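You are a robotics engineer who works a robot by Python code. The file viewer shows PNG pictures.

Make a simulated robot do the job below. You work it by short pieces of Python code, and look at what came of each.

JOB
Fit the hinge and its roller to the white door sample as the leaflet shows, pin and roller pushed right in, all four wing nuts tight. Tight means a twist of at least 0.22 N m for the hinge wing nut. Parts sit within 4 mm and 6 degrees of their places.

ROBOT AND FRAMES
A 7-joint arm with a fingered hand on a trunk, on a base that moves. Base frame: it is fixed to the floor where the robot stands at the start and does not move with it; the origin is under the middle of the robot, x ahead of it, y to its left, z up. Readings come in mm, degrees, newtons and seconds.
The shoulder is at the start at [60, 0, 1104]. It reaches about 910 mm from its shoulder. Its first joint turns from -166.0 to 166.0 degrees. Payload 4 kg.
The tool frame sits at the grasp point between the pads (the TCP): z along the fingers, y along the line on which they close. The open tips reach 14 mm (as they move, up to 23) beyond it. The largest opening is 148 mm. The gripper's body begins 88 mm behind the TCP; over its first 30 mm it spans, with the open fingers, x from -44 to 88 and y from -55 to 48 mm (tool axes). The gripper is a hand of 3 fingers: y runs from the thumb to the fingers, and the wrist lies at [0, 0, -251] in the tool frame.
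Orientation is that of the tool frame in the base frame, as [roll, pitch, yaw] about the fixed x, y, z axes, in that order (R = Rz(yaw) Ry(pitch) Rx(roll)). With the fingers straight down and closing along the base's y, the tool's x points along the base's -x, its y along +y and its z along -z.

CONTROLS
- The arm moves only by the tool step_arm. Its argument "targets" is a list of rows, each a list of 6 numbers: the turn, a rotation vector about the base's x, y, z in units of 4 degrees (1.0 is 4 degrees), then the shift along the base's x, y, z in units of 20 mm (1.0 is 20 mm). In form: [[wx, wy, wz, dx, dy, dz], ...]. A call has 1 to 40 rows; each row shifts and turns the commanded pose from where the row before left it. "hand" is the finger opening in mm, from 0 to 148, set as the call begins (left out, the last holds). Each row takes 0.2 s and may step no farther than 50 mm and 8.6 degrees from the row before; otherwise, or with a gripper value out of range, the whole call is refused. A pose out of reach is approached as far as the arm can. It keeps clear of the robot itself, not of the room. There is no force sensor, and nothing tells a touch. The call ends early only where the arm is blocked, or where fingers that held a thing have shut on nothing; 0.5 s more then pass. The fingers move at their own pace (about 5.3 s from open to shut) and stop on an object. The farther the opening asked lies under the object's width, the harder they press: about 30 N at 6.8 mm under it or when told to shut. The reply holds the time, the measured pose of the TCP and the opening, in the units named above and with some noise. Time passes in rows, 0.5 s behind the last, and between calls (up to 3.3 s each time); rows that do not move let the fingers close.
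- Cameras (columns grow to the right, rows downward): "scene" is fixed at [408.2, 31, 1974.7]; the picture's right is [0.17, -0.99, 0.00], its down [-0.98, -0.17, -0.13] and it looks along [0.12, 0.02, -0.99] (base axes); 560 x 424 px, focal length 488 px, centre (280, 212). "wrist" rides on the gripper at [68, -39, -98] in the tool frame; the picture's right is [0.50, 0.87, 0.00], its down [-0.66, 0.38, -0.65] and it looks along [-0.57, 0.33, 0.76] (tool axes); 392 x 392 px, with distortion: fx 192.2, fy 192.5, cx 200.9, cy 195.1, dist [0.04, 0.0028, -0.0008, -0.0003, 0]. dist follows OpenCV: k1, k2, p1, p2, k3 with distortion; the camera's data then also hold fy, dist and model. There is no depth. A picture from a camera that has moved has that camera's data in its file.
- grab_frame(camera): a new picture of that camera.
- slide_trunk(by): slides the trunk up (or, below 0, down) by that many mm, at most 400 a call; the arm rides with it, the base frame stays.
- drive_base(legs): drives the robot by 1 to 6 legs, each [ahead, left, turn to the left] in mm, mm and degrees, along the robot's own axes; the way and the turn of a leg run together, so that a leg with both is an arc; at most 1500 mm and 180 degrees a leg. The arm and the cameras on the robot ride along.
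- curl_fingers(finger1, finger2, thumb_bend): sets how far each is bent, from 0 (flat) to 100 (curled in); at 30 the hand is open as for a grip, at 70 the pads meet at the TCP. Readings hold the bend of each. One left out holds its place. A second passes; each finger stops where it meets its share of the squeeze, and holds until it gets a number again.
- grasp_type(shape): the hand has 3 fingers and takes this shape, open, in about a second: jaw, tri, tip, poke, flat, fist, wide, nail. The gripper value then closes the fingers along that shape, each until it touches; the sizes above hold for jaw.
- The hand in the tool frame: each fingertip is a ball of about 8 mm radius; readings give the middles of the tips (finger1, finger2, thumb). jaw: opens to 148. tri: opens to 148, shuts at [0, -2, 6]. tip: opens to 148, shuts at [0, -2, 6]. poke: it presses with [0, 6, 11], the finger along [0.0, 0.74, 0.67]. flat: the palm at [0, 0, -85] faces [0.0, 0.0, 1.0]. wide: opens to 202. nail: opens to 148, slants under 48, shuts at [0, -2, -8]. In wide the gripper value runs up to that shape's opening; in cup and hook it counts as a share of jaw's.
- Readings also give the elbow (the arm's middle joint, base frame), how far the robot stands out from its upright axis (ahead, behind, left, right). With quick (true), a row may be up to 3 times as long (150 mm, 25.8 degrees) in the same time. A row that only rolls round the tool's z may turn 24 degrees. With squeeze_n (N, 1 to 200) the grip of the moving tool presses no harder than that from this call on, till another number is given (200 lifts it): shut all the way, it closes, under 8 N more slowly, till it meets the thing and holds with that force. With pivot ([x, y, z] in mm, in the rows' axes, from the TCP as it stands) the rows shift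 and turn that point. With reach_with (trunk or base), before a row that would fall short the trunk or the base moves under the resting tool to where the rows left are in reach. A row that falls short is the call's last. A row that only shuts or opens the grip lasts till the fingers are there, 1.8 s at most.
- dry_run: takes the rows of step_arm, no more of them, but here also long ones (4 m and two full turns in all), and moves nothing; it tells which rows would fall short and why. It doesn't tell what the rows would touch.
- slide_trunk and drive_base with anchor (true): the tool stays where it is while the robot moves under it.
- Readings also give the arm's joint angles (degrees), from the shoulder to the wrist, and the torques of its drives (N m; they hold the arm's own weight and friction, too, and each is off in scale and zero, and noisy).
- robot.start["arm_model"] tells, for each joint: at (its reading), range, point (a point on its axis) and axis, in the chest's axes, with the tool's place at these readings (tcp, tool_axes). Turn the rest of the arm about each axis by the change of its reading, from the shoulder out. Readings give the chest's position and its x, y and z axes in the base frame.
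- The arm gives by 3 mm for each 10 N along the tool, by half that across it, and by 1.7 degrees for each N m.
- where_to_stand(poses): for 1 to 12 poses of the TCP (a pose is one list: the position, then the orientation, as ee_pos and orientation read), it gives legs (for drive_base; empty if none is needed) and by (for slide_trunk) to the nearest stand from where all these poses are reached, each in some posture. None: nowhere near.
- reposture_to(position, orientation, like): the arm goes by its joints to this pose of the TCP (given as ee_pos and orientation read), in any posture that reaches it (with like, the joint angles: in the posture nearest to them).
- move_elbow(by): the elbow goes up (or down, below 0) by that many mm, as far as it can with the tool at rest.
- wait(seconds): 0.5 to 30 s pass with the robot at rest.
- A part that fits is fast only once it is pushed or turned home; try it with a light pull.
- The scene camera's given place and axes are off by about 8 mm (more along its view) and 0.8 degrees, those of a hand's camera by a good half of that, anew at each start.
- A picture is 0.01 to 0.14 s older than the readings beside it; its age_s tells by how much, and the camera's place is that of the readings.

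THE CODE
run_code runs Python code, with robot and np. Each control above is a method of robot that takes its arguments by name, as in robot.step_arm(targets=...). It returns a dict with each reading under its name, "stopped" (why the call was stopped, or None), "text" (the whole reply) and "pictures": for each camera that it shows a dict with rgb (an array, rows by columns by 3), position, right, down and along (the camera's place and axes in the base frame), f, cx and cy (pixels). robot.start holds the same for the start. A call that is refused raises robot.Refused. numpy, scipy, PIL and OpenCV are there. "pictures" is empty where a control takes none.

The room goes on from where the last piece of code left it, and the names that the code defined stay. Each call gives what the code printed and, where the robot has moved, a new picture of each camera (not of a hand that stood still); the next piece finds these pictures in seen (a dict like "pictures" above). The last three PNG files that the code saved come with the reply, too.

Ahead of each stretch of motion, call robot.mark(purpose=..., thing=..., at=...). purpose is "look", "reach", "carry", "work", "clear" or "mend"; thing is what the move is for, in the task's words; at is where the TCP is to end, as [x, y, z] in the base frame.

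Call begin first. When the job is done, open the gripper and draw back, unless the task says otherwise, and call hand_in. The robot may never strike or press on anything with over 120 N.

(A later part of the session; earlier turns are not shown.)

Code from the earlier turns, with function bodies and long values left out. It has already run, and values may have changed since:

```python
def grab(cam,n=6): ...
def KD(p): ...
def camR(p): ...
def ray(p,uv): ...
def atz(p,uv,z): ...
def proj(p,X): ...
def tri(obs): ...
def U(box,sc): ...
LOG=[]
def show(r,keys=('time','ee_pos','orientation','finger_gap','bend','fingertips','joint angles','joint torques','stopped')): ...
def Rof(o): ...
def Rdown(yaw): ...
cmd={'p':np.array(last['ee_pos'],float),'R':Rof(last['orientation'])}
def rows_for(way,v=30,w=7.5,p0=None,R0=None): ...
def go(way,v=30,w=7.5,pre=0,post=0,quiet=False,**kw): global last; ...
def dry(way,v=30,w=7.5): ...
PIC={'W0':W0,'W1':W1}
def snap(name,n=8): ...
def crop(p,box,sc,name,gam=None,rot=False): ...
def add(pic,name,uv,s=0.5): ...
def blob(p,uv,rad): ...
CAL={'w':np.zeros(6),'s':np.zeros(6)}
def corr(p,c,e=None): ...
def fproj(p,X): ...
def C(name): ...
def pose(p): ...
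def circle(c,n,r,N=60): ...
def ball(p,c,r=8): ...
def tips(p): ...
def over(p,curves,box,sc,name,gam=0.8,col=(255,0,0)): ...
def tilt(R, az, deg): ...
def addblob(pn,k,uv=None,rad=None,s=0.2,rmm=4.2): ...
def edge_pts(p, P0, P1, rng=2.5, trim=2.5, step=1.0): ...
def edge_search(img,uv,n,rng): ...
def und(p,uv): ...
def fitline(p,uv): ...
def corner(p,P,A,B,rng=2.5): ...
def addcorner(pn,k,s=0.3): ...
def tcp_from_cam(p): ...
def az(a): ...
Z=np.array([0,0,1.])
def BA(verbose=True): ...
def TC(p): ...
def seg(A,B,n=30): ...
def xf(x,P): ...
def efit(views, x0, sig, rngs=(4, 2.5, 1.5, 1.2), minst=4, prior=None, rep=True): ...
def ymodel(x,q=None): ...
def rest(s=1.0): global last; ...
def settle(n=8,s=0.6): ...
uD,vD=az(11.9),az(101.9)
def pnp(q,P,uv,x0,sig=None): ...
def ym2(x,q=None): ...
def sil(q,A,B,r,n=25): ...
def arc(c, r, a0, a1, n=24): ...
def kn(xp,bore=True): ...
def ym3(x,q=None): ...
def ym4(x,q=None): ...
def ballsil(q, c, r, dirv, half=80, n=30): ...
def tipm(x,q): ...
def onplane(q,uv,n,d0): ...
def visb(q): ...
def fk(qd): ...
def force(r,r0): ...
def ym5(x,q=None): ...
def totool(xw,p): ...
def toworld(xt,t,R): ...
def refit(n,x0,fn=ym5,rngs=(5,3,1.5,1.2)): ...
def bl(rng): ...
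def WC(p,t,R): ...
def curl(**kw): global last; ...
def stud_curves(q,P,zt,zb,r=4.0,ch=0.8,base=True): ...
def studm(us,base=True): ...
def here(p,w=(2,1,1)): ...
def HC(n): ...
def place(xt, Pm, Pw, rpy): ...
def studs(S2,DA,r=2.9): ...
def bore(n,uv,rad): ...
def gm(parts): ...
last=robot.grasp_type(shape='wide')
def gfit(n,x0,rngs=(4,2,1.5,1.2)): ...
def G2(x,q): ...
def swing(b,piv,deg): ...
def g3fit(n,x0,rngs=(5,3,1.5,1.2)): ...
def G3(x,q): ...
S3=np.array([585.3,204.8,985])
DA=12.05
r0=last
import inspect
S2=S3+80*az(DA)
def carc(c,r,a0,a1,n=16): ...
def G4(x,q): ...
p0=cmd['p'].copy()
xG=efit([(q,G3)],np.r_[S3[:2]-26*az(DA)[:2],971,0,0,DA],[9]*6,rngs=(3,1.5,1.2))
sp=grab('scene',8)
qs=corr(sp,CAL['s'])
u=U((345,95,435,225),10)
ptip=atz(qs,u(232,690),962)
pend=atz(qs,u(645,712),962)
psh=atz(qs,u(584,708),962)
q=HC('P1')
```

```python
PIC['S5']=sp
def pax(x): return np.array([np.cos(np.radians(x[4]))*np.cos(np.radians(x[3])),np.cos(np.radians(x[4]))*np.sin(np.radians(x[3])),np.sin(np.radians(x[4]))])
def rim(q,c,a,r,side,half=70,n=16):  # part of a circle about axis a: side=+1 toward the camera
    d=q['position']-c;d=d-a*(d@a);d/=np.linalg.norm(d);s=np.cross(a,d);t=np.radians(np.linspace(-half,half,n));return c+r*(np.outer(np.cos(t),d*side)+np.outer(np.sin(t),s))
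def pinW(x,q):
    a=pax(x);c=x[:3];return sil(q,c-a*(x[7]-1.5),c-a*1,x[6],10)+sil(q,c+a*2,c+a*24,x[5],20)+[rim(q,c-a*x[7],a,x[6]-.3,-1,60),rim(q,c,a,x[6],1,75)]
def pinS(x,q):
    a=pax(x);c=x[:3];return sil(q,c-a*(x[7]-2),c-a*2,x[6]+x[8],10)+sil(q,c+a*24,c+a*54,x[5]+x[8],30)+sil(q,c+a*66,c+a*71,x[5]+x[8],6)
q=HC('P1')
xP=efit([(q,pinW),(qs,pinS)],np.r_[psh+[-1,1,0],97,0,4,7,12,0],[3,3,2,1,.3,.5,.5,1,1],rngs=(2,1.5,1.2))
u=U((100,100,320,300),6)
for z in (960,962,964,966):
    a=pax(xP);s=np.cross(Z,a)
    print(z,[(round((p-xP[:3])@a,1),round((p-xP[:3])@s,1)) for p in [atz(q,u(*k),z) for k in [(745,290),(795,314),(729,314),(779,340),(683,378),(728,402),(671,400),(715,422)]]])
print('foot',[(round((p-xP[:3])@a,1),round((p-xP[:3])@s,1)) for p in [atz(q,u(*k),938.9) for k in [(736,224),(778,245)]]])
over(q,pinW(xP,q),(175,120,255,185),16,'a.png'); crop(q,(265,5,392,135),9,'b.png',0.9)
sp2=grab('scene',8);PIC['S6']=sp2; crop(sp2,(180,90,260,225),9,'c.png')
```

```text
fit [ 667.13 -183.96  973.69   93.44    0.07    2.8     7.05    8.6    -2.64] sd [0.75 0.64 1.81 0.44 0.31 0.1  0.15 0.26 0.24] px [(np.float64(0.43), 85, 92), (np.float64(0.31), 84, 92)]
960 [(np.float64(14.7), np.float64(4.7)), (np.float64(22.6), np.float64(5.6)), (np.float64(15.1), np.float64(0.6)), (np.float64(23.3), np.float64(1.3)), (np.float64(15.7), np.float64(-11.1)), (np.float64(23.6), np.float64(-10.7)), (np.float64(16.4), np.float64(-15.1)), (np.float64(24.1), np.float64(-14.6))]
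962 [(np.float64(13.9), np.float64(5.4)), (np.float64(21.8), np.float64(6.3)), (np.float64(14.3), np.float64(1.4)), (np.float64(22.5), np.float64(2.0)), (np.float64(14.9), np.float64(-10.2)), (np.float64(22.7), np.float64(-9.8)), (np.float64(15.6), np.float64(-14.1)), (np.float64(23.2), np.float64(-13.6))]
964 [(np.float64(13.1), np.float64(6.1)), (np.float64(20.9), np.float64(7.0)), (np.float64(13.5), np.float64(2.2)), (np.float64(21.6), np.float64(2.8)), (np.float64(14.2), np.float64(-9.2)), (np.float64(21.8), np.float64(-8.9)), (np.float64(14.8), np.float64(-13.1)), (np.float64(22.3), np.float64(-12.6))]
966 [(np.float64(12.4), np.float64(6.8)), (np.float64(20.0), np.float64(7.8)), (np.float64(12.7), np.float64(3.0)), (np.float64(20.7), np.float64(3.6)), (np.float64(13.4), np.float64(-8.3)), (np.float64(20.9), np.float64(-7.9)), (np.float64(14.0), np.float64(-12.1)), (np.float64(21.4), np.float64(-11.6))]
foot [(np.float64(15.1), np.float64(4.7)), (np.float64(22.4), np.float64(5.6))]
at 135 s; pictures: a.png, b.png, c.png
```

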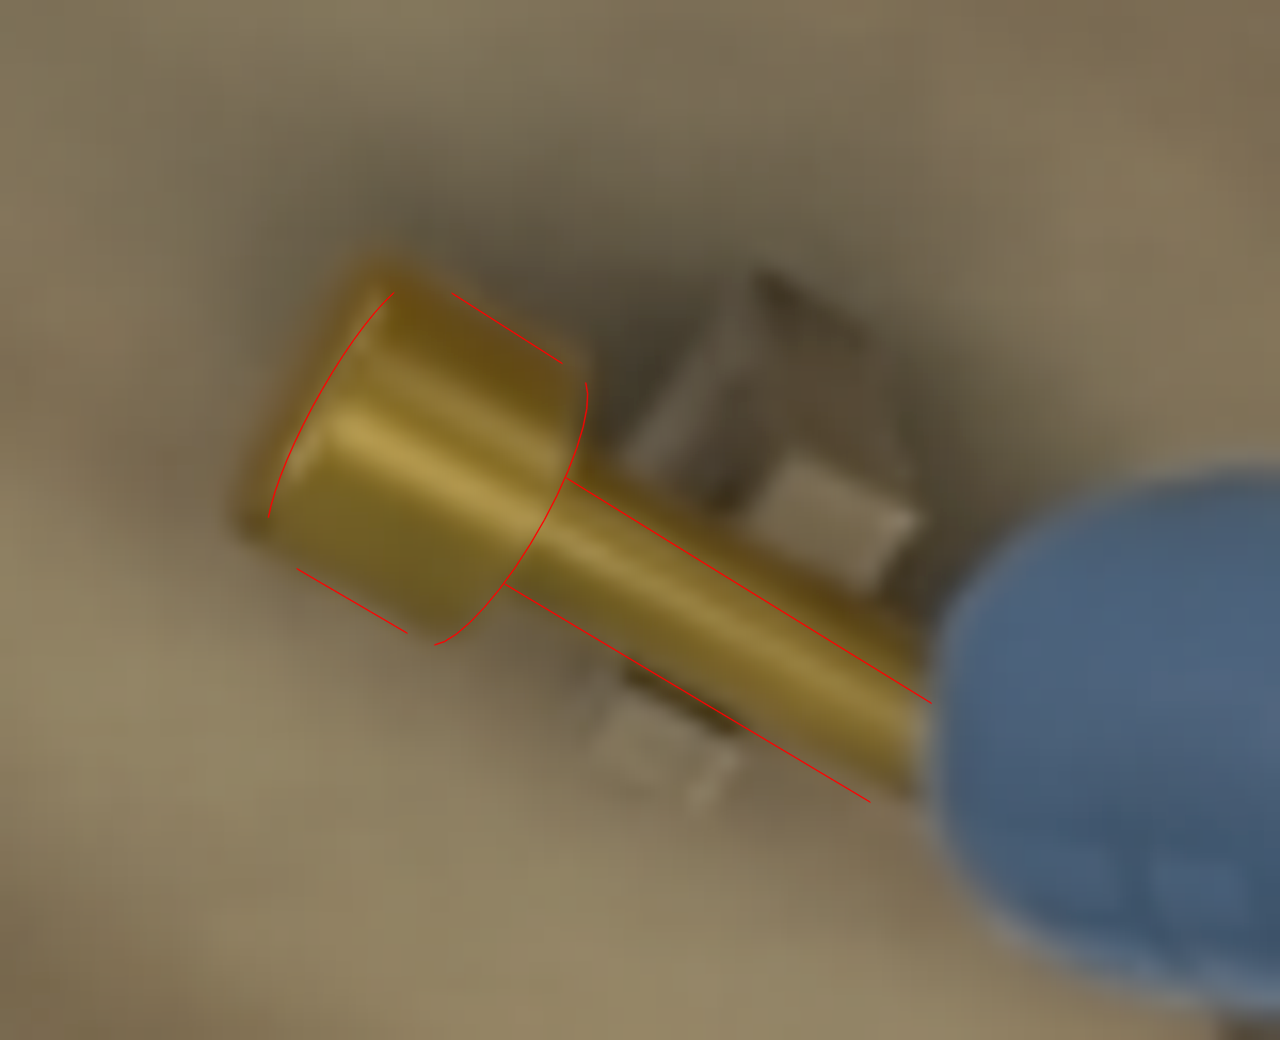

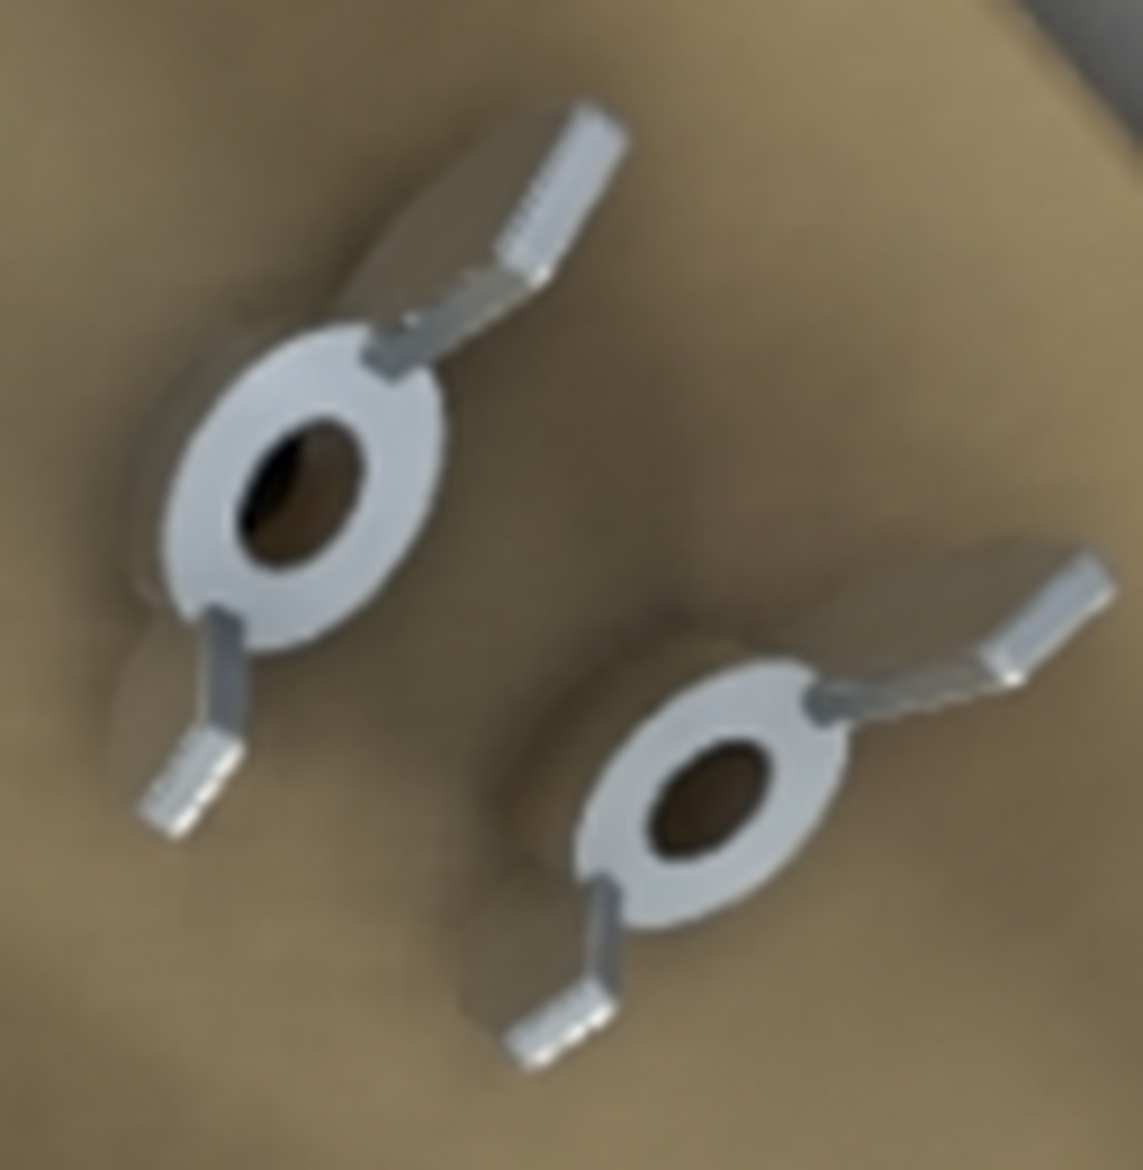

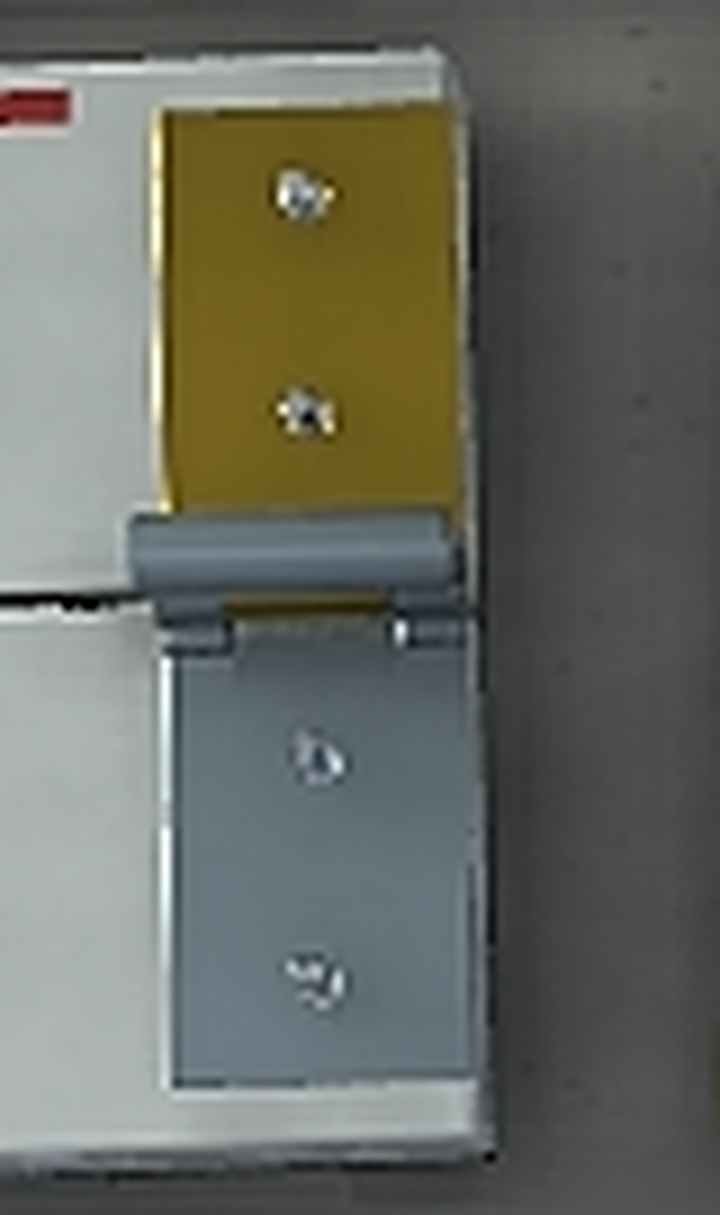

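```python
def brass(q):
    a=q['rgb'].astype(float);s=((a[...,0]+a[...,1])/2-a[...,2])/((a[...,0]+a[...,1])/2+12)
    o=dict(q);o['rgb']=np.repeat(np.clip(s*330,0,255)[...,None],3,2).astype(np.uint8);return o
qb=brass(q)
xP=efit([(qb,pinW)],np.r_[psh+[-1,1,0],97,0,4,7.5,12,0],[3,3,.01,1,.01,.5,.8,1.5,.01],rngs=(2.5,1.5,1.2))
a=pax(xP);s=np.cross(Z,a)
print([(round((p-xP[:3])@a,1),round((p-xP[:3])@s,1)) for p in [atz(q,u(*k),960) for k in [(745,290),(795,314),(729,314),(779,340),(683,378),(728,402),(671,400),(715,422)]]])
over(qb,pinW(xP,q),(175,120,255,185),14,'a.png');over(q,pinW(xP,q),(175,120,255,185),14,'b.png')
over(brass(qs),pinW(xP,qs)+pinS(xP,qs),(360,150,420,180),20,'c.png')
```

```text
fit [ 671.45 -179.91  962.     96.54    0.      4.08    7.51   11.47    0.  ] sd [0.08 0.14 0.01 0.37 0.01 0.09 0.1  0.2  0.01] px [(np.float64(0.32), 91, 92)]
[(np.float64(11.4), np.float64(8.6)), (np.float64(19.4), np.float64(9.1)), (np.float64(11.6), np.float64(4.6)), (np.float64(19.9), np.float64(4.8)), (np.float64(11.6), np.float64(-7.2)), (np.float64(19.4), np.float64(-7.2)), (np.float64(12.1), np.float64(-11.2)), (np.float64(19.7), np.float64(-11.1))]
at 135 s; pictures: a.png, b.png, c.png
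```

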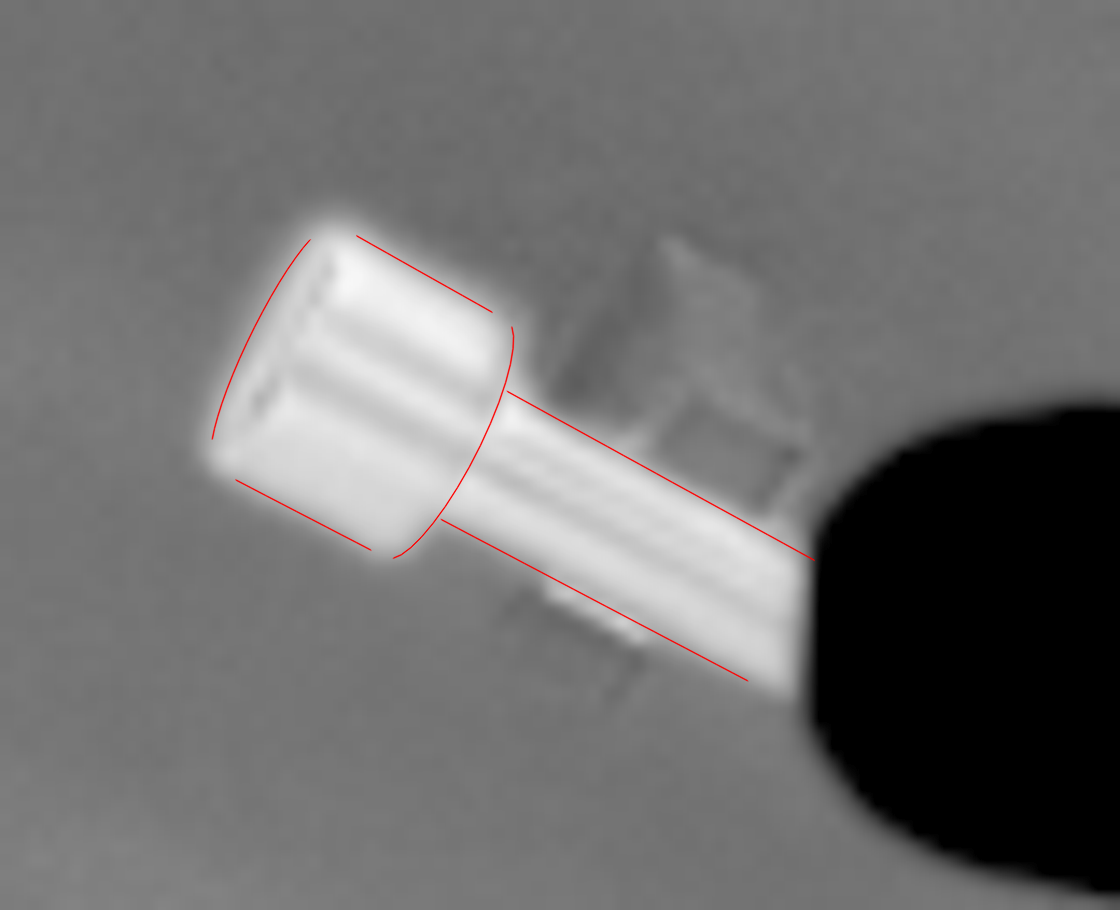

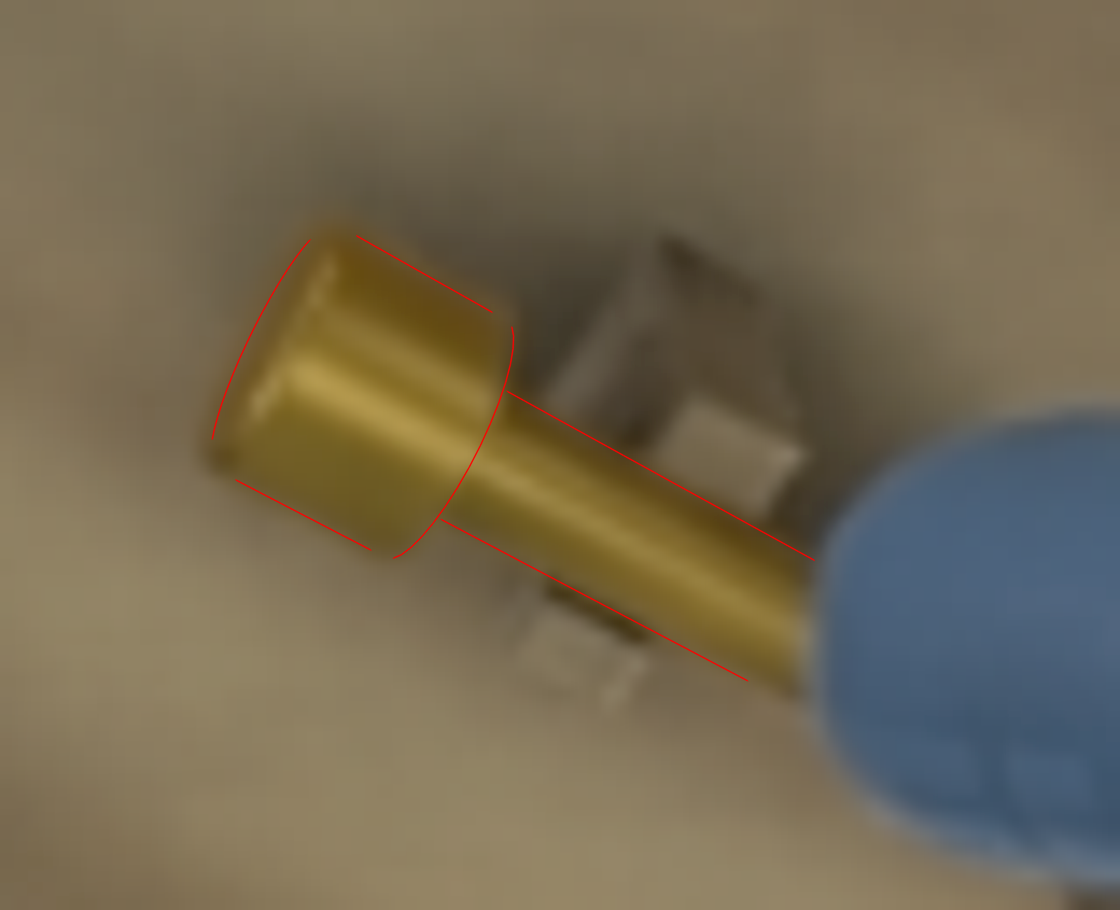

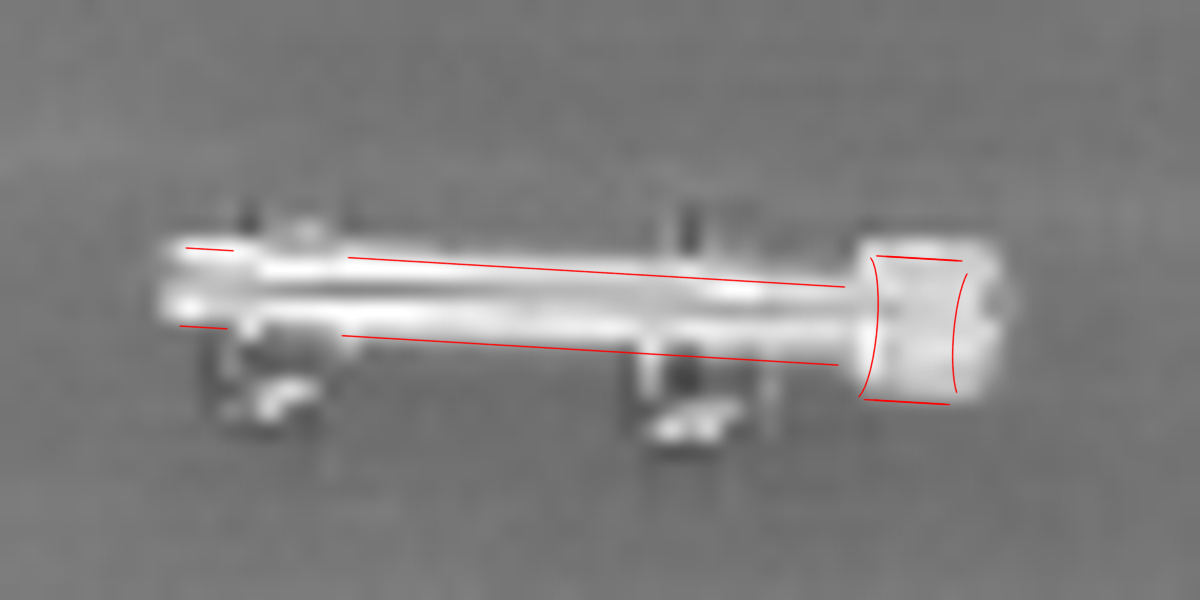

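```python
qt=TC(PIC['P1']);ft=np.array(last['fingertips'])
def fing(x,q,ft=None):
    ft=np.array(q['r']['fingertips']) if ft is None else ft;L=[]
    for f,A in zip(ft,(30,150,-90)):
        e=az(A);c=f+e*x[0]+Z*x[1];d=-Z*np.cos(np.radians(x[3]))+e*np.sin(np.radians(x[3]))
        v=c-q['position'];Ld=np.linalg.norm(v);v/=Ld;b=-d+v*(d@v);b/=np.linalg.norm(b);s=np.cross(v,b);t=np.radians(np.linspace(-88,88,30));r=x[2]
        L.append(c-v*r*r/Ld+r*(np.outer(np.cos(t),b)+np.outer(np.sin(t),s)));L+=sil(q,c,c+d*12,r,10)
    return L
xF=efit([(qt,fing)],[2,-1,9,25],[3,3,2,20],rngs=(4,2,1.5))
over(qt,fing(xF,qt)+[f for f in ft],(110,135,310,265),7,'a.png')
```

```text
fit [ 2.01 -2.38  9.04 42.45] sd [0.09 0.12 0.05 0.93] px [(np.float64(0.54), 126, 150)]
at 135 s; pictures: a.png
```

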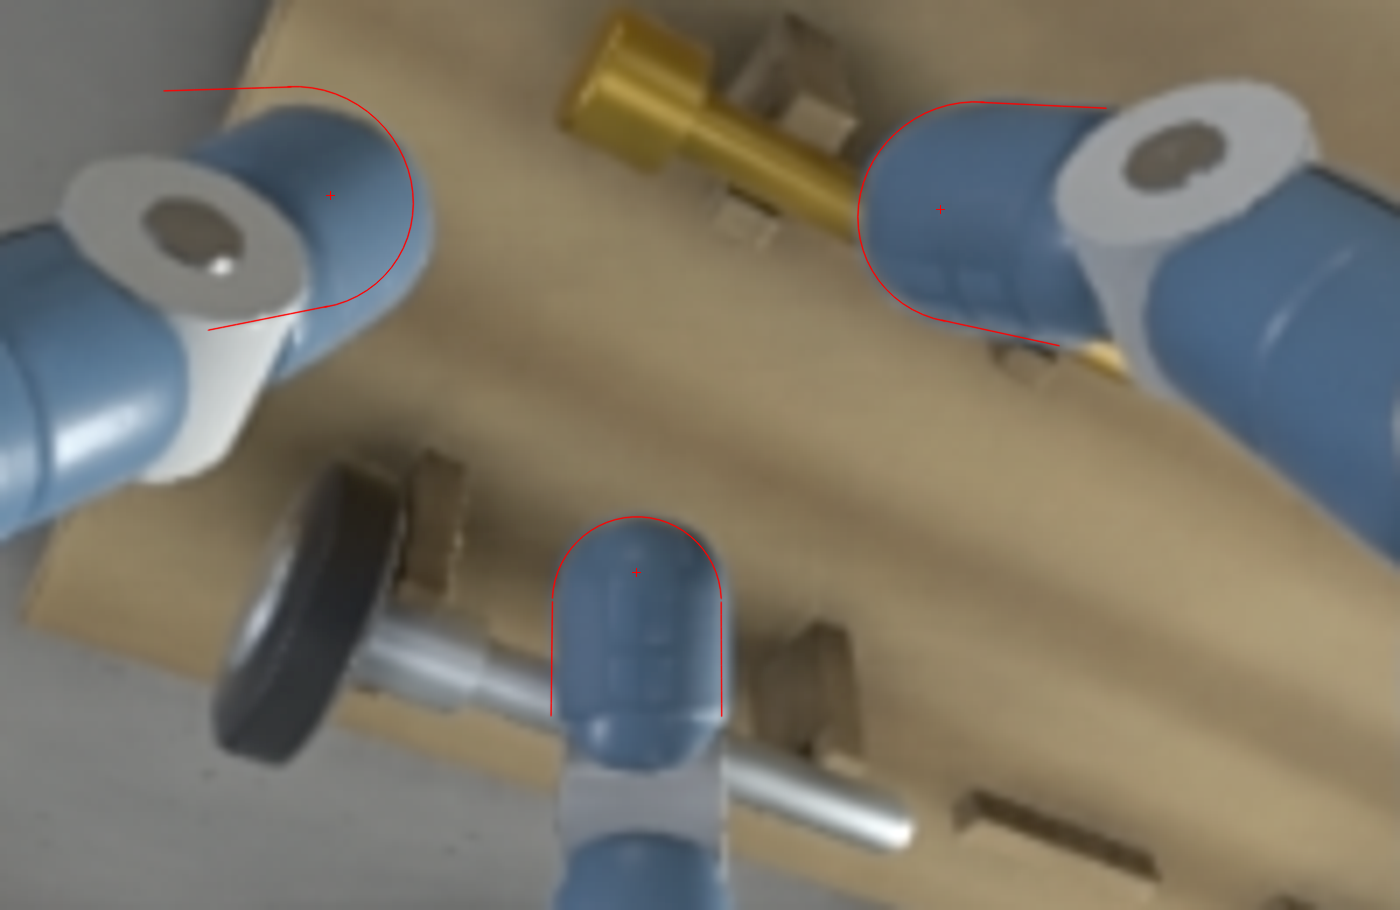

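```python
xF=efit([(qt,fing)],[1.5,-3,9,5],[3,3,2,20],rngs=(2.5,2,1.5))
over(qt,fing(xF,qt)+[f for f in ft],(110,135,310,265),7,'a.png')
u=U((110,135,310,265),7)
# joint caps: thumb's on its +x side, finger1's on its -60 deg side
for uv,A,nA in ((u(192,232),-90,0),(u(1176,156),30,-60)):
    o,d=ray(qt,uv);n=az(nA)
    for w in (8.5,9.5):
        p=o+d*(w-o@n)/(d@n);print(A,w,round(p@az(A),1),round(p[2],1))
```

```text
fit [ 1.75 -2.52  8.93  5.35] sd [0.08 0.19 0.07 1.06] px [(np.float64(0.69), 118, 150)]
-90 8.5 39.1 -17.1
-90 9.5 39.1 -18.5
30 8.5 46.3 -13.1
30 9.5 46.1 -14.5
at 135 s; pictures: a.png
```

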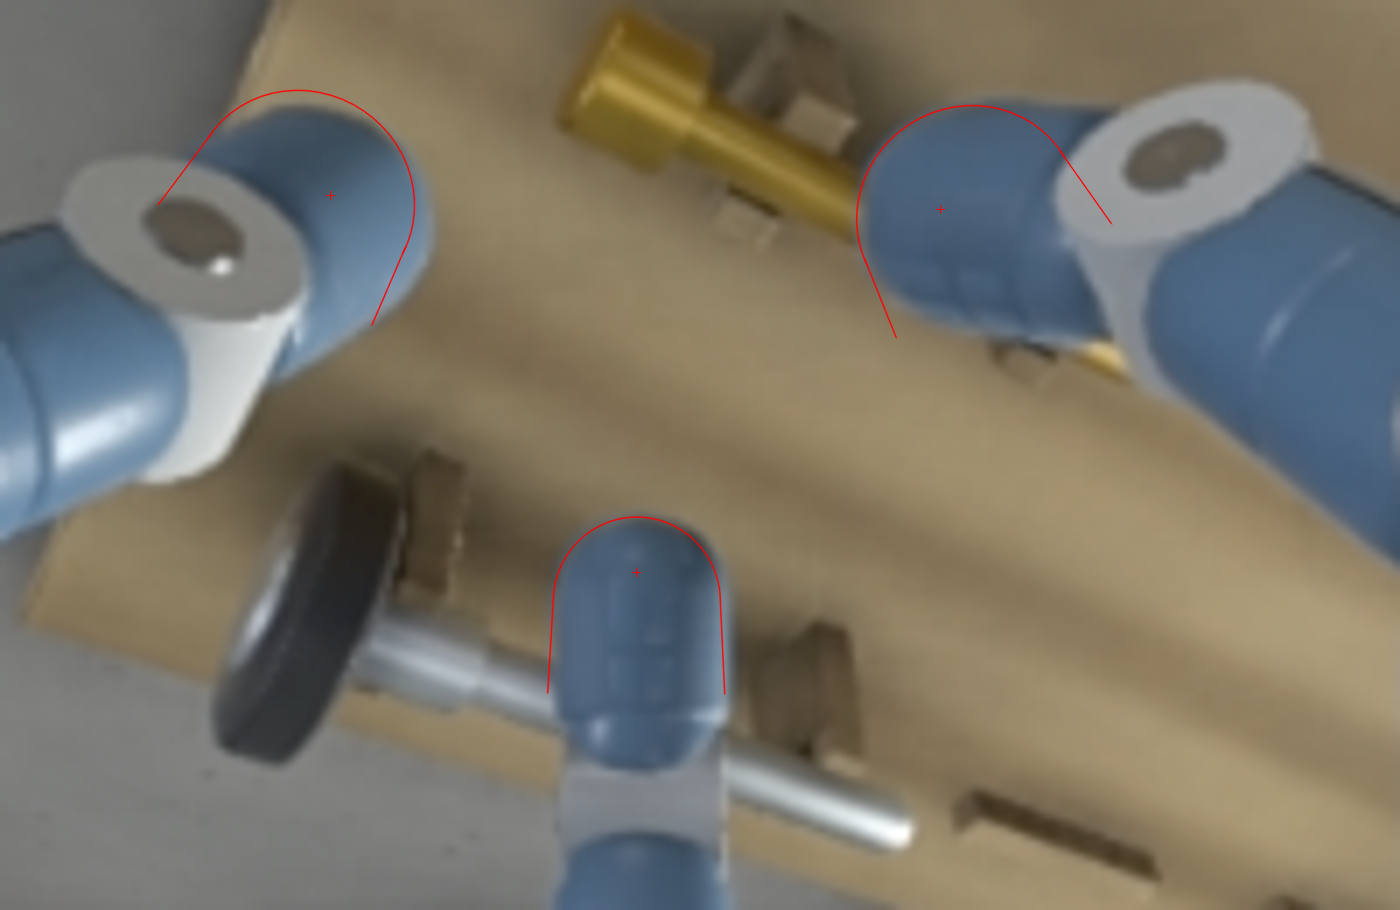

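```python
L=[(np.hypot(*p['r']['fingertips'][0][:2]),n) for n,p in PIC.items() if 'r' in p and p['rgb'].shape[0]==392]
L.sort();print([(round(a,1),n) for a,n in L[:10]])
n=L[0][1];qq=TC(PIC[n]);print(PIC[n]['r']['fingertips'],PIC[n]['r']['bend'])
over(qq,sil(qq,[0,-25,3],[0,49,3],4)+[circle([0,49,3],[0,1,0],4),circle([0,78,3],[0,1,0],4),circle([0,-25,3],[0,1,0],7.5),circle([0,-37,3],[0,1,0],7.5)],(60,100,360,300),4,'a.png')
for r in LOG:
    if 'fingertips' in r: print(r['time'],r['finger_gap'],r['bend'],r['fingertips'])
```

```text
]]
39.2 70.4 [51.0, 55.0, 49.0] [[35.5, 25.1, 5.2], [-30.6, 17.4, 4.3], [-0.3, -45.2, 4.9]]
39.8 70.4 [51.0, 55.0, 49.0] [[36.9, 25.2, 4.9], [-30.6, 17.4, 4.3], [-0.3, -45.2, 4.9]]
40.4 70.4 [51.0, 55.0, 49.0] [[36.0, 24.4, 4.7], [-30.6, 17.4, 4.3], [-0.3, -45.2, 4.9]]
41.0 70.4 [51.0, 55.0, 49.0] [[36.0, 24.4, 4.7], [-30.6, 17.4, 4.3], [-0.3, -45.2, 4.9]]
41.6 70.4 [51.0, 55.0, 49.0] [[36.2, 25.0, 4.7], [-30.6, 17.4, 4.3], [-0.3, -45.2, 4.9]]
42.7 70.4 [50.0, 56.0, 49.0] [[38.4, 23.4, 5.2], [-29.0, 16.3, 4.3], [-0.3, -45.2, 4.9]]
44.2 69.5 [50.0, 58.0, 49.0] [[40.4, 23.4, 4.2], [-27.5, 14.6, 4.0], [-0.3, -45.2, 4.9]]
45.1 69.2 [50.0, 58.0, 49.0] [[40.4, 23.4, 4.2], [-27.1, 13.5, 4.2], [-0.3, -45.2, 4.9]]
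46.0 67.4 [50.0, 64.0, 49.0] [[38.9, 24.1, 5.4], [-20.2, 11.3, 1.0], [-0.3, -45.2, 4.9]]
48.0 47.7 [57.0, 57.0, 57.0] [[28.8, 16.9, 4.9], [-26.7, 15.8, 6.1], [0.0, -29.6, 5.5]]
49.2 48.5 [57.0, 57.0, 57.0] [[28.8, 16.9, 4.9], [-28.2, 16.8, 6.0], [0.2, -30.6, 4.4]]
51.0 91.6 [45.0, 45.0, 45.0] [[47.2, 26.9, 6.2], [-46.6, 26.9, 5.2], [1.0, -53.5, 5.7]]
53.9 91.6 [45.0, 45.0, 45.0] [[47.2, 26.9, 6.2], [-46.6, 26.9, 5.2], [1.0, -53.5, 5.7]]
55.1 89.0 [45.0, 48.0, 45.0] [[47.2, 26.9, 6.2], [-42.5, 23.8, 6.0], [1.0, -53.5, 5.7]]
56.0 70.3 [49.0, 50.0, 45.0] [[41.4, 20.3, 7.4], [-40.2, 19.9, 7.1], [1.0, -53.5, 5.7]]
56.6 70.3 [49.0, 50.0, 45.0] [[41.4, 20.3, 7.4], [-40.2, 19.9, 7.1], [1.0, -53.5, 5.7]]
57.5 70.1 [49.0, 50.0, 45.0] [[41.7, 20.4, 7.8], [-40.5, 19.4, 7.9], [1.0, -53.5, 5.7]]
58.5 69.3 [50.0, 50.0, 45.0] [[40.8, 19.4, 8.4], [-40.0, 18.1, 7.7], [0.0, -54.3, 6.8]]
59.6 69.3 [50.0, 50.0, 45.0] [[40.8, 19.4, 8.4], [-40.0, 18.1, 7.7], [0.0, -54.3, 6.8]]
62.7 69.4 [50.0, 50.0, 45.0] [[40.8, 19.4, 8.4], [-40.0, 18.1, 7.7], [0.0, -54.3, 6.8]]
63.9 69.4 [50.0, 50.0, 45.0] [[40.8, 19.4, 8.4], [-40.0, 18.1, 7.7], [0.0, -54.3, 6.8]]
65.1 69.4 [50.0, 50.0, 45.0] [[40.8, 19.4, 8.4], [-40.0, 18.1, 7.7], [0.0, -54.3, 6.8]]
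66.5 69.4 [50.0, 50.0, 45.0] [[40.8, 19.4, 8.4], [-40.0, 18.1, 7.7], [0.0, -54.3, 6.8]]
67.2 69.4 [50.0, 50.0, 45.0] [[40.8, 19.4, 8.4], [-40.0, 18.1, 7.7], [0.0, -54.3, 6.8]]
69.4 96.7 [44.0, 44.0, 44.0] [[47.8, 27.3, 6.5], [-49.4, 28.4, 5.7], [-0.4, -56.0, 5.6]]
71.5 96.7 [44.0, 44.0, 44.0] [[47.8, 27.3, 6.5], [-49.4, 28.4, 5.7], [-0.4, -56.0, 5.6]]
72.7 102.2 [44.0, 44.0, 33.0] [[47.8, 27.3, 6.5], [-49.4, 28.4, 5.7], [0.5, -79.0, 6.9]]
73.7 105.7 [44.0, 44.0, 32.0] [[47.8, 27.3, 6.5], [-49.4, 28.4, 5.7], [0.3, -84.2, 6.7]]
74.8 106.8 [44.0, 44.0, 30.0] [[47.8, 27.3, 6.5], [-49.4, 28.4, 5.7], [-0.3, -83.7, 5.7]]
76.1 104.1 [47.0, 51.0, 30.0] [[44.3, 23.4, 7.2], [-36.9, 21.3, 9.0], [0.0, -87.6, 5.2]]
76.7 102.6 [47.0, 51.0, 31.0] [[44.3, 23.4, 7.2], [-36.9, 21.3, 9.0], [0.3, -85.3, 4.0]]
77.3 102.3 [47.0, 51.0, 32.0] [[44.3, 23.4, 7.2], [-36.9, 21.3, 9.0], [0.3, -85.3, 4.0]]
78.1 103.6 [48.0, 51.0, 31.0] [[43.7, 22.0, 7.7], [-37.7, 19.2, 9.1], [0.3, -88.5, 4.8]]
79.2 102.7 [48.0, 51.0, 31.0] [[43.4, 21.1, 7.7], [-37.1, 17.2, 9.6], [0.3, -88.5, 4.8]]
80.3 103.2 [48.0, 51.0, 31.0] [[43.4, 21.1, 7.7], [-37.1, 17.2, 9.6], [-0.9, -88.9, 3.0]]
81.1 100.8 [48.0, 51.0, 35.0] [[42.8, 22.8, 9.4], [-37.7, 17.2, 8.9], [0.3, -85.9, 1.8]]
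81.7 100.8 [48.0, 51.0, 35.0] [[42.8, 22.8, 9.4], [-37.7, 17.2, 8.9], [0.3, -85.9, 1.8]]
82.5 101.8 [48.0, 51.0, 35.0] [[42.8, 22.8, 9.4], [-37.7, 17.2, 8.9], [0.3, -85.9, 1.8]]
83.3 92.6 [48.0, 51.0, 39.0] [[42.8, 22.8, 9.4], [-38.3, 18.3, 8.7], [0.5, -76.2, 3.6]]
84.4 86.3 [49.0, 53.0, 40.0] [[38.9, 22.8, 8.7], [-34.9, 19.2, 9.1], [-0.5, -70.9, 5.3]]
85.7 111.9 [45.0, 45.0, 32.0] [[47.9, 26.4, 6.7], [-47.4, 27.0, 8.1], [-0.2, -90.8, 0.9]]
86.3 104.3 [44.0, 44.0, 32.0] [[49.9, 28.6, 6.3], [-47.7, 27.8, 7.6], [0.1, -80.7, 5.4]]
86.9 104.3 [44.0, 44.0, 32.0] [[49.9, 28.6, 6.3], [-47.7, 27.8, 7.6], [0.1, -80.7, 5.4]]
88.7 108.9 [44.0, 44.0, 31.0] [[49.9, 28.6, 6.3], [-47.7, 27.8, 7.6], [-0.6, -85.8, 4.3]]
89.7 102.8 [48.0, 50.0, 30.0] [[42.8, 23.0, 8.8], [-39.4, 20.9, 9.2], [-0.3, -86.4, 4.6]]
90.6 101.1 [48.0, 50.0, 32.0] [[42.1, 21.9, 9.2], [-39.2, 20.2, 10.2], [-0.4, -87.2, 4.2]]
91.5 98.4 [48.0, 50.0, 36.0] [[41.7, 22.6, 8.5], [-38.9, 20.4, 10.5], [-0.4, -81.8, 3.8]]
92.1 98.3 [48.0, 50.0, 36.0] [[41.7, 22.6, 8.5], [-38.9, 20.4, 10.5], [-0.4, -81.8, 3.8]]
93.3 106.7 [48.0, 50.0, 33.0] [[41.6, 21.8, 9.0], [-38.9, 19.0, 10.2], [0.2, -92.9, -0.5]]
93.9 102.4 [48.0, 50.0, 33.0] [[41.6, 21.8, 9.0], [-38.9, 19.0, 10.2], [-0.1, -88.1, 2.1]]
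94.5 102.4 [48.0, 50.0, 33.0] [[41.6, 21.8, 9.0], [-38.9, 19.0, 10.2], [-0.1, -88.1, 2.1]]
95.7 107.9 [44.0, 45.0, 31.0] [[48.6, 24.6, 8.8], [-47.0, 24.1, 10.1], [-0.4, -86.9, 4.4]]
97.0 109.6 [44.0, 46.0, 29.0] [[48.6, 24.6, 8.8], [-46.1, 22.3, 10.2], [-0.3, -89.3, 4.2]]
98.3 103.0 [44.0, 46.0, 34.0] [[48.7, 27.2, 6.1], [-46.1, 22.3, 10.2], [-0.5, -80.5, 6.2]]
100.6 131.3 [44.0, 44.0, 0.0] [[46.1, 28.0, 8.0], [-46.6, 27.3, 8.9], [-0.6, -108.7, -15.0]]
101.2 122.3 [51.0, 51.0, 0.0] [[36.3, 21.1, 5.6], [-38.4, 22.2, 6.0], [-0.6, -108.7, -15.0]]
101.8 122.0 [51.0, 51.0, 0.0] [[36.3, 21.1, 5.6], [-38.4, 22.2, 6.0], [-0.6, -108.7, -15.0]]
102.6 131.7 [44.0, 44.0, 0.0] [[47.5, 28.3, 6.2], [-48.3, 28.8, 5.2], [-0.6, -108.7, -15.0]]
104.5 131.7 [44.0, 44.0, 0.0] [[47.5, 28.3, 6.2], [-48.3, 28.8, 5.2], [-0.6, -108.7, -15.0]]
105.0 131.7 [44.0, 44.0, 0.0] [[47.5, 28.3, 6.2], [-48.3, 28.8, 5.2], [-0.6, -108.7, -15.0]]
106.1 121.4 [50.0, 50.0, 0.0] [[39.5, 20.0, 7.8], [-39.5, 20.2, 8.6], [-0.6, -108.7, -15.0]]
106.7 121.4 [50.0, 50.0, 0.0] [[39.5, 20.0, 7.8], [-39.2, 20.4, 7.8], [-0.6, -108.7, -15.0]]
107.3 121.4 [50.0, 50.0, 0.0] [[39.5, 20.0, 7.8], [-39.2, 20.4, 7.8], [-0.6, -108.7, -15.0]]
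108.0 119.4 [51.0, 51.0, 0.0] [[39.0, 17.9, 8.3], [-39.2, 18.8, 9.2], [-0.6, -108.7, -15.0]]
109.3 115.3 [50.0, 50.0, 19.0] [[38.5, 17.9, 8.2], [-38.4, 20.4, 9.3], [0.3, -105.1, -5.9]]
109.9 116.2 [51.0, 51.0, 17.0] [[39.4, 17.6, 9.6], [-38.4, 20.4, 9.3], [-0.4, -106.0, -7.7]]
110.5 116.0 [51.0, 51.0, 17.0] [[39.4, 17.6, 9.6], [-38.4, 20.4, 9.3], [0.0, -106.1, -6.9]]
111.1 116.0 [51.0, 51.0, 16.0] [[39.4, 17.6, 9.6], [-38.4, 20.4, 9.3], [0.0, -106.1, -6.9]]
112.1 112.0 [49.0, 49.0, 27.0] [[39.1, 22.9, 9.2], [-38.5, 24.0, 9.2], [0.5, -96.7, -0.4]]
112.7 112.0 [49.0, 49.0, 27.0] [[39.1, 22.9, 9.2], [-38.5, 24.0, 9.2], [0.5, -96.7, -0.4]]
113.9 106.1 [51.0, 51.0, 32.0] [[38.7, 16.5, 7.7], [-38.8, 17.1, 7.4], [0.3, -98.6, -3.0]]
115.4 102.5 [51.0, 51.0, 31.0] [[38.9, 17.1, 7.7], [-37.7, 19.2, 8.0], [0.1, -94.0, -0.4]]
116.5 41.1 [51.0, 51.0, 62.0] [[38.9, 17.1, 7.7], [-37.7, 19.2, 8.0], [-0.8, -24.0, 6.5]]
117.1 40.8 [51.0, 51.0, 62.0] [[38.9, 17.1, 7.7], [-37.7, 19.2, 8.0], [0.1, -23.9, 5.8]]
117.7 40.8 [51.0, 51.0, 62.0] [[38.9, 17.1, 7.7], [-37.7, 19.2, 8.0], [0.1, -23.9, 5.8]]
118.6 27.2 [51.0, 51.0, 82.0] [[38.9, 17.1, 7.7], [-37.7, 19.2, 8.0], [0.3, 5.2, -3.6]]
119.2 27.2 [51.0, 51.0, 82.0] [[38.9, 17.1, 7.7], [-37.7, 19.2, 8.0], [0.3, 5.2, -3.6]]
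120.4 27.5 [51.0, 51.0, 89.0] [[38.9, 17.1, 7.7], [-37.6, 21.2, 8.1], [-0.2, 11.4, -8.3]]
121.0 27.5 [51.0, 51.0, 88.0] [[39.1, 18.0, 8.5], [-37.6, 21.2, 8.1], [-0.2, 11.4, -8.3]]
121.6 27.5 [51.0, 51.0, 89.0] [[38.3, 17.2, 8.9], [-37.6, 21.2, 8.1], [-0.2, 11.4, -8.3]]
122.2 27.5 [51.0, 51.0, 89.0] [[38.3, 17.2, 8.9], [-37.6, 21.2, 8.1], [-0.2, 11.4, -8.3]]
124.3 27.5 [51.0, 51.0, 87.0] [[38.3, 17.2, 8.9], [-37.6, 21.2, 8.1], [-0.2, 11.4, -8.3]]
125.9 27.5 [51.0, 51.0, 88.0] [[38.3, 17.2, 8.9], [-37.6, 21.2, 8.1], [-0.2, 11.4, -8.3]]
126.9 27.5 [51.0, 51.0, 88.0] [[38.3, 17.2, 8.9], [-37.6, 21.2, 8.1], [-0.2, 11.4, -8.3]]
128.3 27.5 [51.0, 51.0, 89.0] [[38.3, 17.2, 8.9], [-37.6, 21.2, 8.1], [-0.2, 11.4, -8.3]]
129.3 27.5 [51.0, 51.0, 84.0] [[38.3, 17.2, 8.9], [-38.1, 18.8, 8.1], [-0.2, 8.6, -7.2]]
130.6 56.7 [44.0, 44.0, 56.0] [[49.3, 26.9, 6.9], [-49.1, 27.2, 6.8], [-0.1, -25.0, -0.3]]
132.0 64.1 [44.0, 44.0, 56.0] [[49.0, 27.7, 6.3], [-49.4, 27.8, 6.6], [-0.4, -33.7, 5.8]]
135.0 44.4 [58.0, 58.0, 58.0] [[25.5, 15.0, 6.1], [-26.8, 15.2, 6.2], [0.3, -30.6, 6.5]]
at 135 s; pictures: a.png
```

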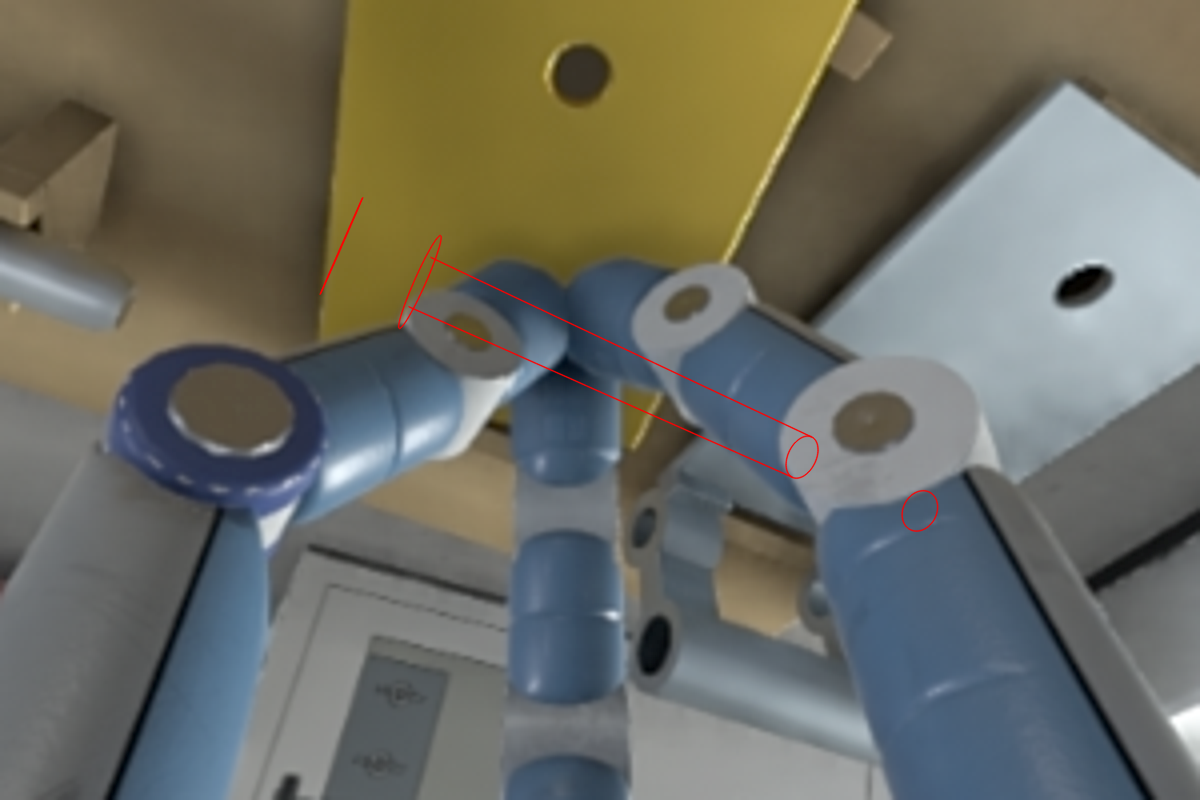

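```python
for r in LOG:
    if 'fingertips' in r and r['time']<40: print(r['time'],r['finger_gap'],r['bend'],r['fingertips'],[round(float(np.hypot(*f[:2])),1) for f in r['fingertips']],r['ee_pos'][2])
print(last['text'])
```

```text
1.6 147.9 [30.0, 30.0, 30.0] [[71.4, 41.1, 5.9], [-71.6, 40.9, 6.5], [0.8, -81.4, 5.6]] [82.4, 82.5, 81.4] 1218.2
3.7 147.9 [30.0, 30.0, 30.0] [[71.4, 41.1, 5.9], [-71.6, 40.9, 6.5], [0.8, -81.4, 5.6]] [82.4, 82.5, 81.4] 1072.8
5.5 147.9 [30.0, 30.0, 30.0] [[71.4, 41.1, 5.9], [-71.6, 40.9, 6.5], [0.8, -81.4, 5.6]] [82.4, 82.5, 81.4] 1033.8
9.7 131.3 [34.0, 34.0, 35.0] [[64.4, 36.2, 6.5], [-63.9, 37.1, 6.1], [-0.1, -73.4, 4.9]] [73.9, 73.9, 73.4] 1000.1
11.0 131.3 [34.0, 34.0, 35.0] [[64.4, 36.2, 6.5], [-63.9, 37.1, 6.1], [-0.1, -73.4, 4.9]] [73.9, 73.9, 73.4] 956.9
13.8 118.4 [37.0, 37.0, 40.0] [[60.0, 35.2, 6.2], [-58.7, 34.0, 6.0], [0.0, -59.9, 5.9]] [69.6, 67.8, 59.9] 953.4
15.1 108.7 [40.0, 40.0, 44.0] [[58.1, 28.4, 7.3], [-57.1, 28.3, 7.3], [-0.1, -47.8, 5.8]] [64.7, 63.7, 47.8] 954.1
15.7 108.7 [40.0, 40.0, 44.0] [[58.1, 28.4, 7.3], [-57.1, 28.3, 7.3], [-0.1, -47.8, 5.8]] [64.7, 63.7, 47.8] 954.1
16.6 48.9 [63.0, 63.0, 57.0] [[20.6, 12.2, 2.5], [-20.4, 11.3, 0.8], [0.2, -26.4, 1.5]] [23.9, 23.3, 26.4] 978.5
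18.8 0.0 [69.0, 69.0, 70.0] [[7.3, 4.1, 8.6], [-7.0, 3.9, 8.4], [0.3, -7.6, 7.1]] [8.4, 8.0, 7.6] 978.1
22.2 95.3 [44.0, 44.0, 45.0] [[49.0, 27.3, 6.1], [-48.0, 28.0, 6.2], [-0.4, -56.6, 6.6]] [56.1, 55.6, 56.6] 991.4
23.5 95.3 [44.0, 44.0, 45.0] [[49.0, 27.3, 6.1], [-48.0, 28.0, 6.2], [-0.4, -56.6, 6.6]] [56.1, 55.6, 56.6] 953.1
25.8 71.8 [50.0, 50.0, 52.0] [[40.0, 21.6, 5.8], [-39.7, 22.7, 6.0], [0.3, -41.7, 6.1]] [45.5, 45.7, 41.7] 952.7
26.4 72.3 [49.0, 49.0, 51.0] [[39.8, 23.2, 5.6], [-39.7, 22.7, 6.0], [0.3, -40.2, 4.1]] [46.1, 45.7, 40.2] 952.7
27.0 72.6 [49.0, 49.0, 51.0] [[39.8, 23.2, 5.6], [-39.5, 22.9, 6.0], [0.3, -40.2, 4.1]] [46.1, 45.7, 40.2] 952.7
28.2 49.7 [62.0, 62.0, 56.0] [[22.3, 12.3, 2.8], [-21.8, 12.2, 3.3], [0.2, -28.9, 4.6]] [25.5, 25.0, 28.9] 970.1
31.4 95.1 [44.0, 44.0, 45.0] [[48.9, 27.7, 7.1], [-47.6, 27.8, 5.4], [-0.6, -56.4, 5.1]] [56.2, 55.1, 56.4] 969.8
32.0 95.1 [44.0, 44.0, 45.0] [[48.9, 27.7, 7.1], [-47.6, 27.8, 5.4], [-0.6, -56.4, 5.1]] [56.2, 55.1, 56.4] 969.8
34.7 89.9 [45.0, 46.0, 46.0] [[46.1, 26.5, 5.6], [-46.3, 27.0, 6.3], [0.0, -53.3, 6.2]] [53.2, 53.6, 53.3] 966.8
35.7 89.9 [45.0, 46.0, 46.0] [[46.1, 26.5, 5.6], [-46.3, 27.0, 6.3], [0.0, -53.3, 6.2]] [53.2, 53.6, 53.3] 952.2
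36.3 90.0 [45.0, 46.0, 46.0] [[46.1, 26.5, 5.6], [-46.3, 27.0, 6.3], [0.0, -53.3, 6.2]] [53.2, 53.6, 53.3] 951.8
38.0 69.9 [51.0, 55.0, 50.0] [[33.1, 27.1, 4.7], [-32.3, 17.7, 3.2], [0.1, -44.3, 4.2]] [42.8, 36.8, 44.3] 952.6
38.6 70.4 [51.0, 55.0, 49.0] [[35.2, 25.4, 4.7], [-32.3, 17.7, 3.2], [-0.3, -45.2, 4.9]] [43.4, 36.8, 45.2] 952.6
39.2 70.4 [51.0, 55.0, 49.0] [[35.5, 25.1, 5.2], [-30.6, 17.4, 4.3], [-0.3, -45.2, 4.9]] [43.5, 35.2, 45.2] 951.2
39.8 70.4 [51.0, 55.0, 49.0] [[36.9, 25.2, 4.9], [-30.6, 17.4, 4.3], [-0.3, -45.2, 4.9]] [44.7, 35.2, 45.2] 951.2
time: 135.0
ee_pos: [674.6, -182.9, 1010.8]
orientation: [179.9, 0.3, -173.2]
finger_gap: 44.4
shape: wide
bend: [58.0, 58.0, 58.0]
fingertips: [[25.5, 15.0, 6.1], [-26.8, 15.2, 6.2], [0.3, -30.6, 6.5]]
joint angles: [-1.6, 35.1, -33.5, 85.0, 20.7, 65.8, -132.4]
joint torques: [0.01, -15.31, -2.7, -7.6, -0.1, 0.01, -0.05]
elbow: [414.0, -13.9, 1359.2]
joints allow a turn about the tool's z of: [330.0, -50.0]
trunk travel left (down, up): [-539.0, 51.0]
robot x, y, heading: [131.4, -1.2, -0.2]
stands out: [601.0, 298.0, 325.0, 261.0]
chest position: [133.3, -1.1, 1104.0]
chest axes: [[1.0, -0.0015, 0.0001], [0.0015, 1.0, -0.0002], [-0.0001, 0.0002, 1.0]]
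at 135 s; pictures: none, as the robot has not moved
```

```python
aP=az(96.9); SH=np.array([672.4,-179.2,960.])
G=SH+23.7*aP+3*Z
robot.mark(purpose='reach',thing='hinge pin',at=list(map(float,G)))
go([(cmd['p'],Rdown(92),30,23.9),(G+22*Z,Rdown(66.9),12,8.5)],hand=80,squeeze_n=14,post=1)
snap('P2'); q2=HC('P2')
def pinF(x,q):
    a=pax(x);c=x[:3];return sil(q,c-a*(x[7]-1.5),c-a*1,x[6],10)+sil(q,c+a*3,c+a*69,x[5],50)+[rim(q,c-a*(x[7]-.5),a,x[6],1,60)]
xP=efit([(qb,pinW),(brass(q2),pinF)],np.r_[SH,96.9,0,4.1,7.5,12,0],[3,3,3,1,.01,.5,.8,1.5,.01],rngs=(3,1.5,1.2))
over(q2,pinF(xP,q2),(120,50,280,220),7,'a.png')
```

```text
time:136.8 | ee_pos:[668.8, -156.3, 985.3] | orientation:[179.9, 0.3, 66.6] | finger_gap:79.5 | bend:[49.0, 49.0, 48.0] | fingertips:[[41.3, 24.0, 6.2], [-41.3, 23.9, 6.0], [-0.1, -48.7, 5.9]] | joint angles:[-20.6, 45.2, -59.8, 90.4, 40.8, 68.5, -23.8] | joint torques:[0.65, -14.92, -4.79, -5.99, -0.06, 0.02, -0.13] | stopped:None
  err [-0.75 -0.63  0.3 ] [-0.32  0.03 -0.3 ]
fit [ 671.37 -180.11  962.52   96.76    0.      4.24    7.57   11.46    0.  ] sd [0.07 0.15 0.17 0.09 0.01 0.04 0.08 0.2  0.01] px [(np.float64(0.34), 90, 92), (np.float64(0.38), 116, 136)]
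at 137 s; pictures: scene, wrist, a.png
```

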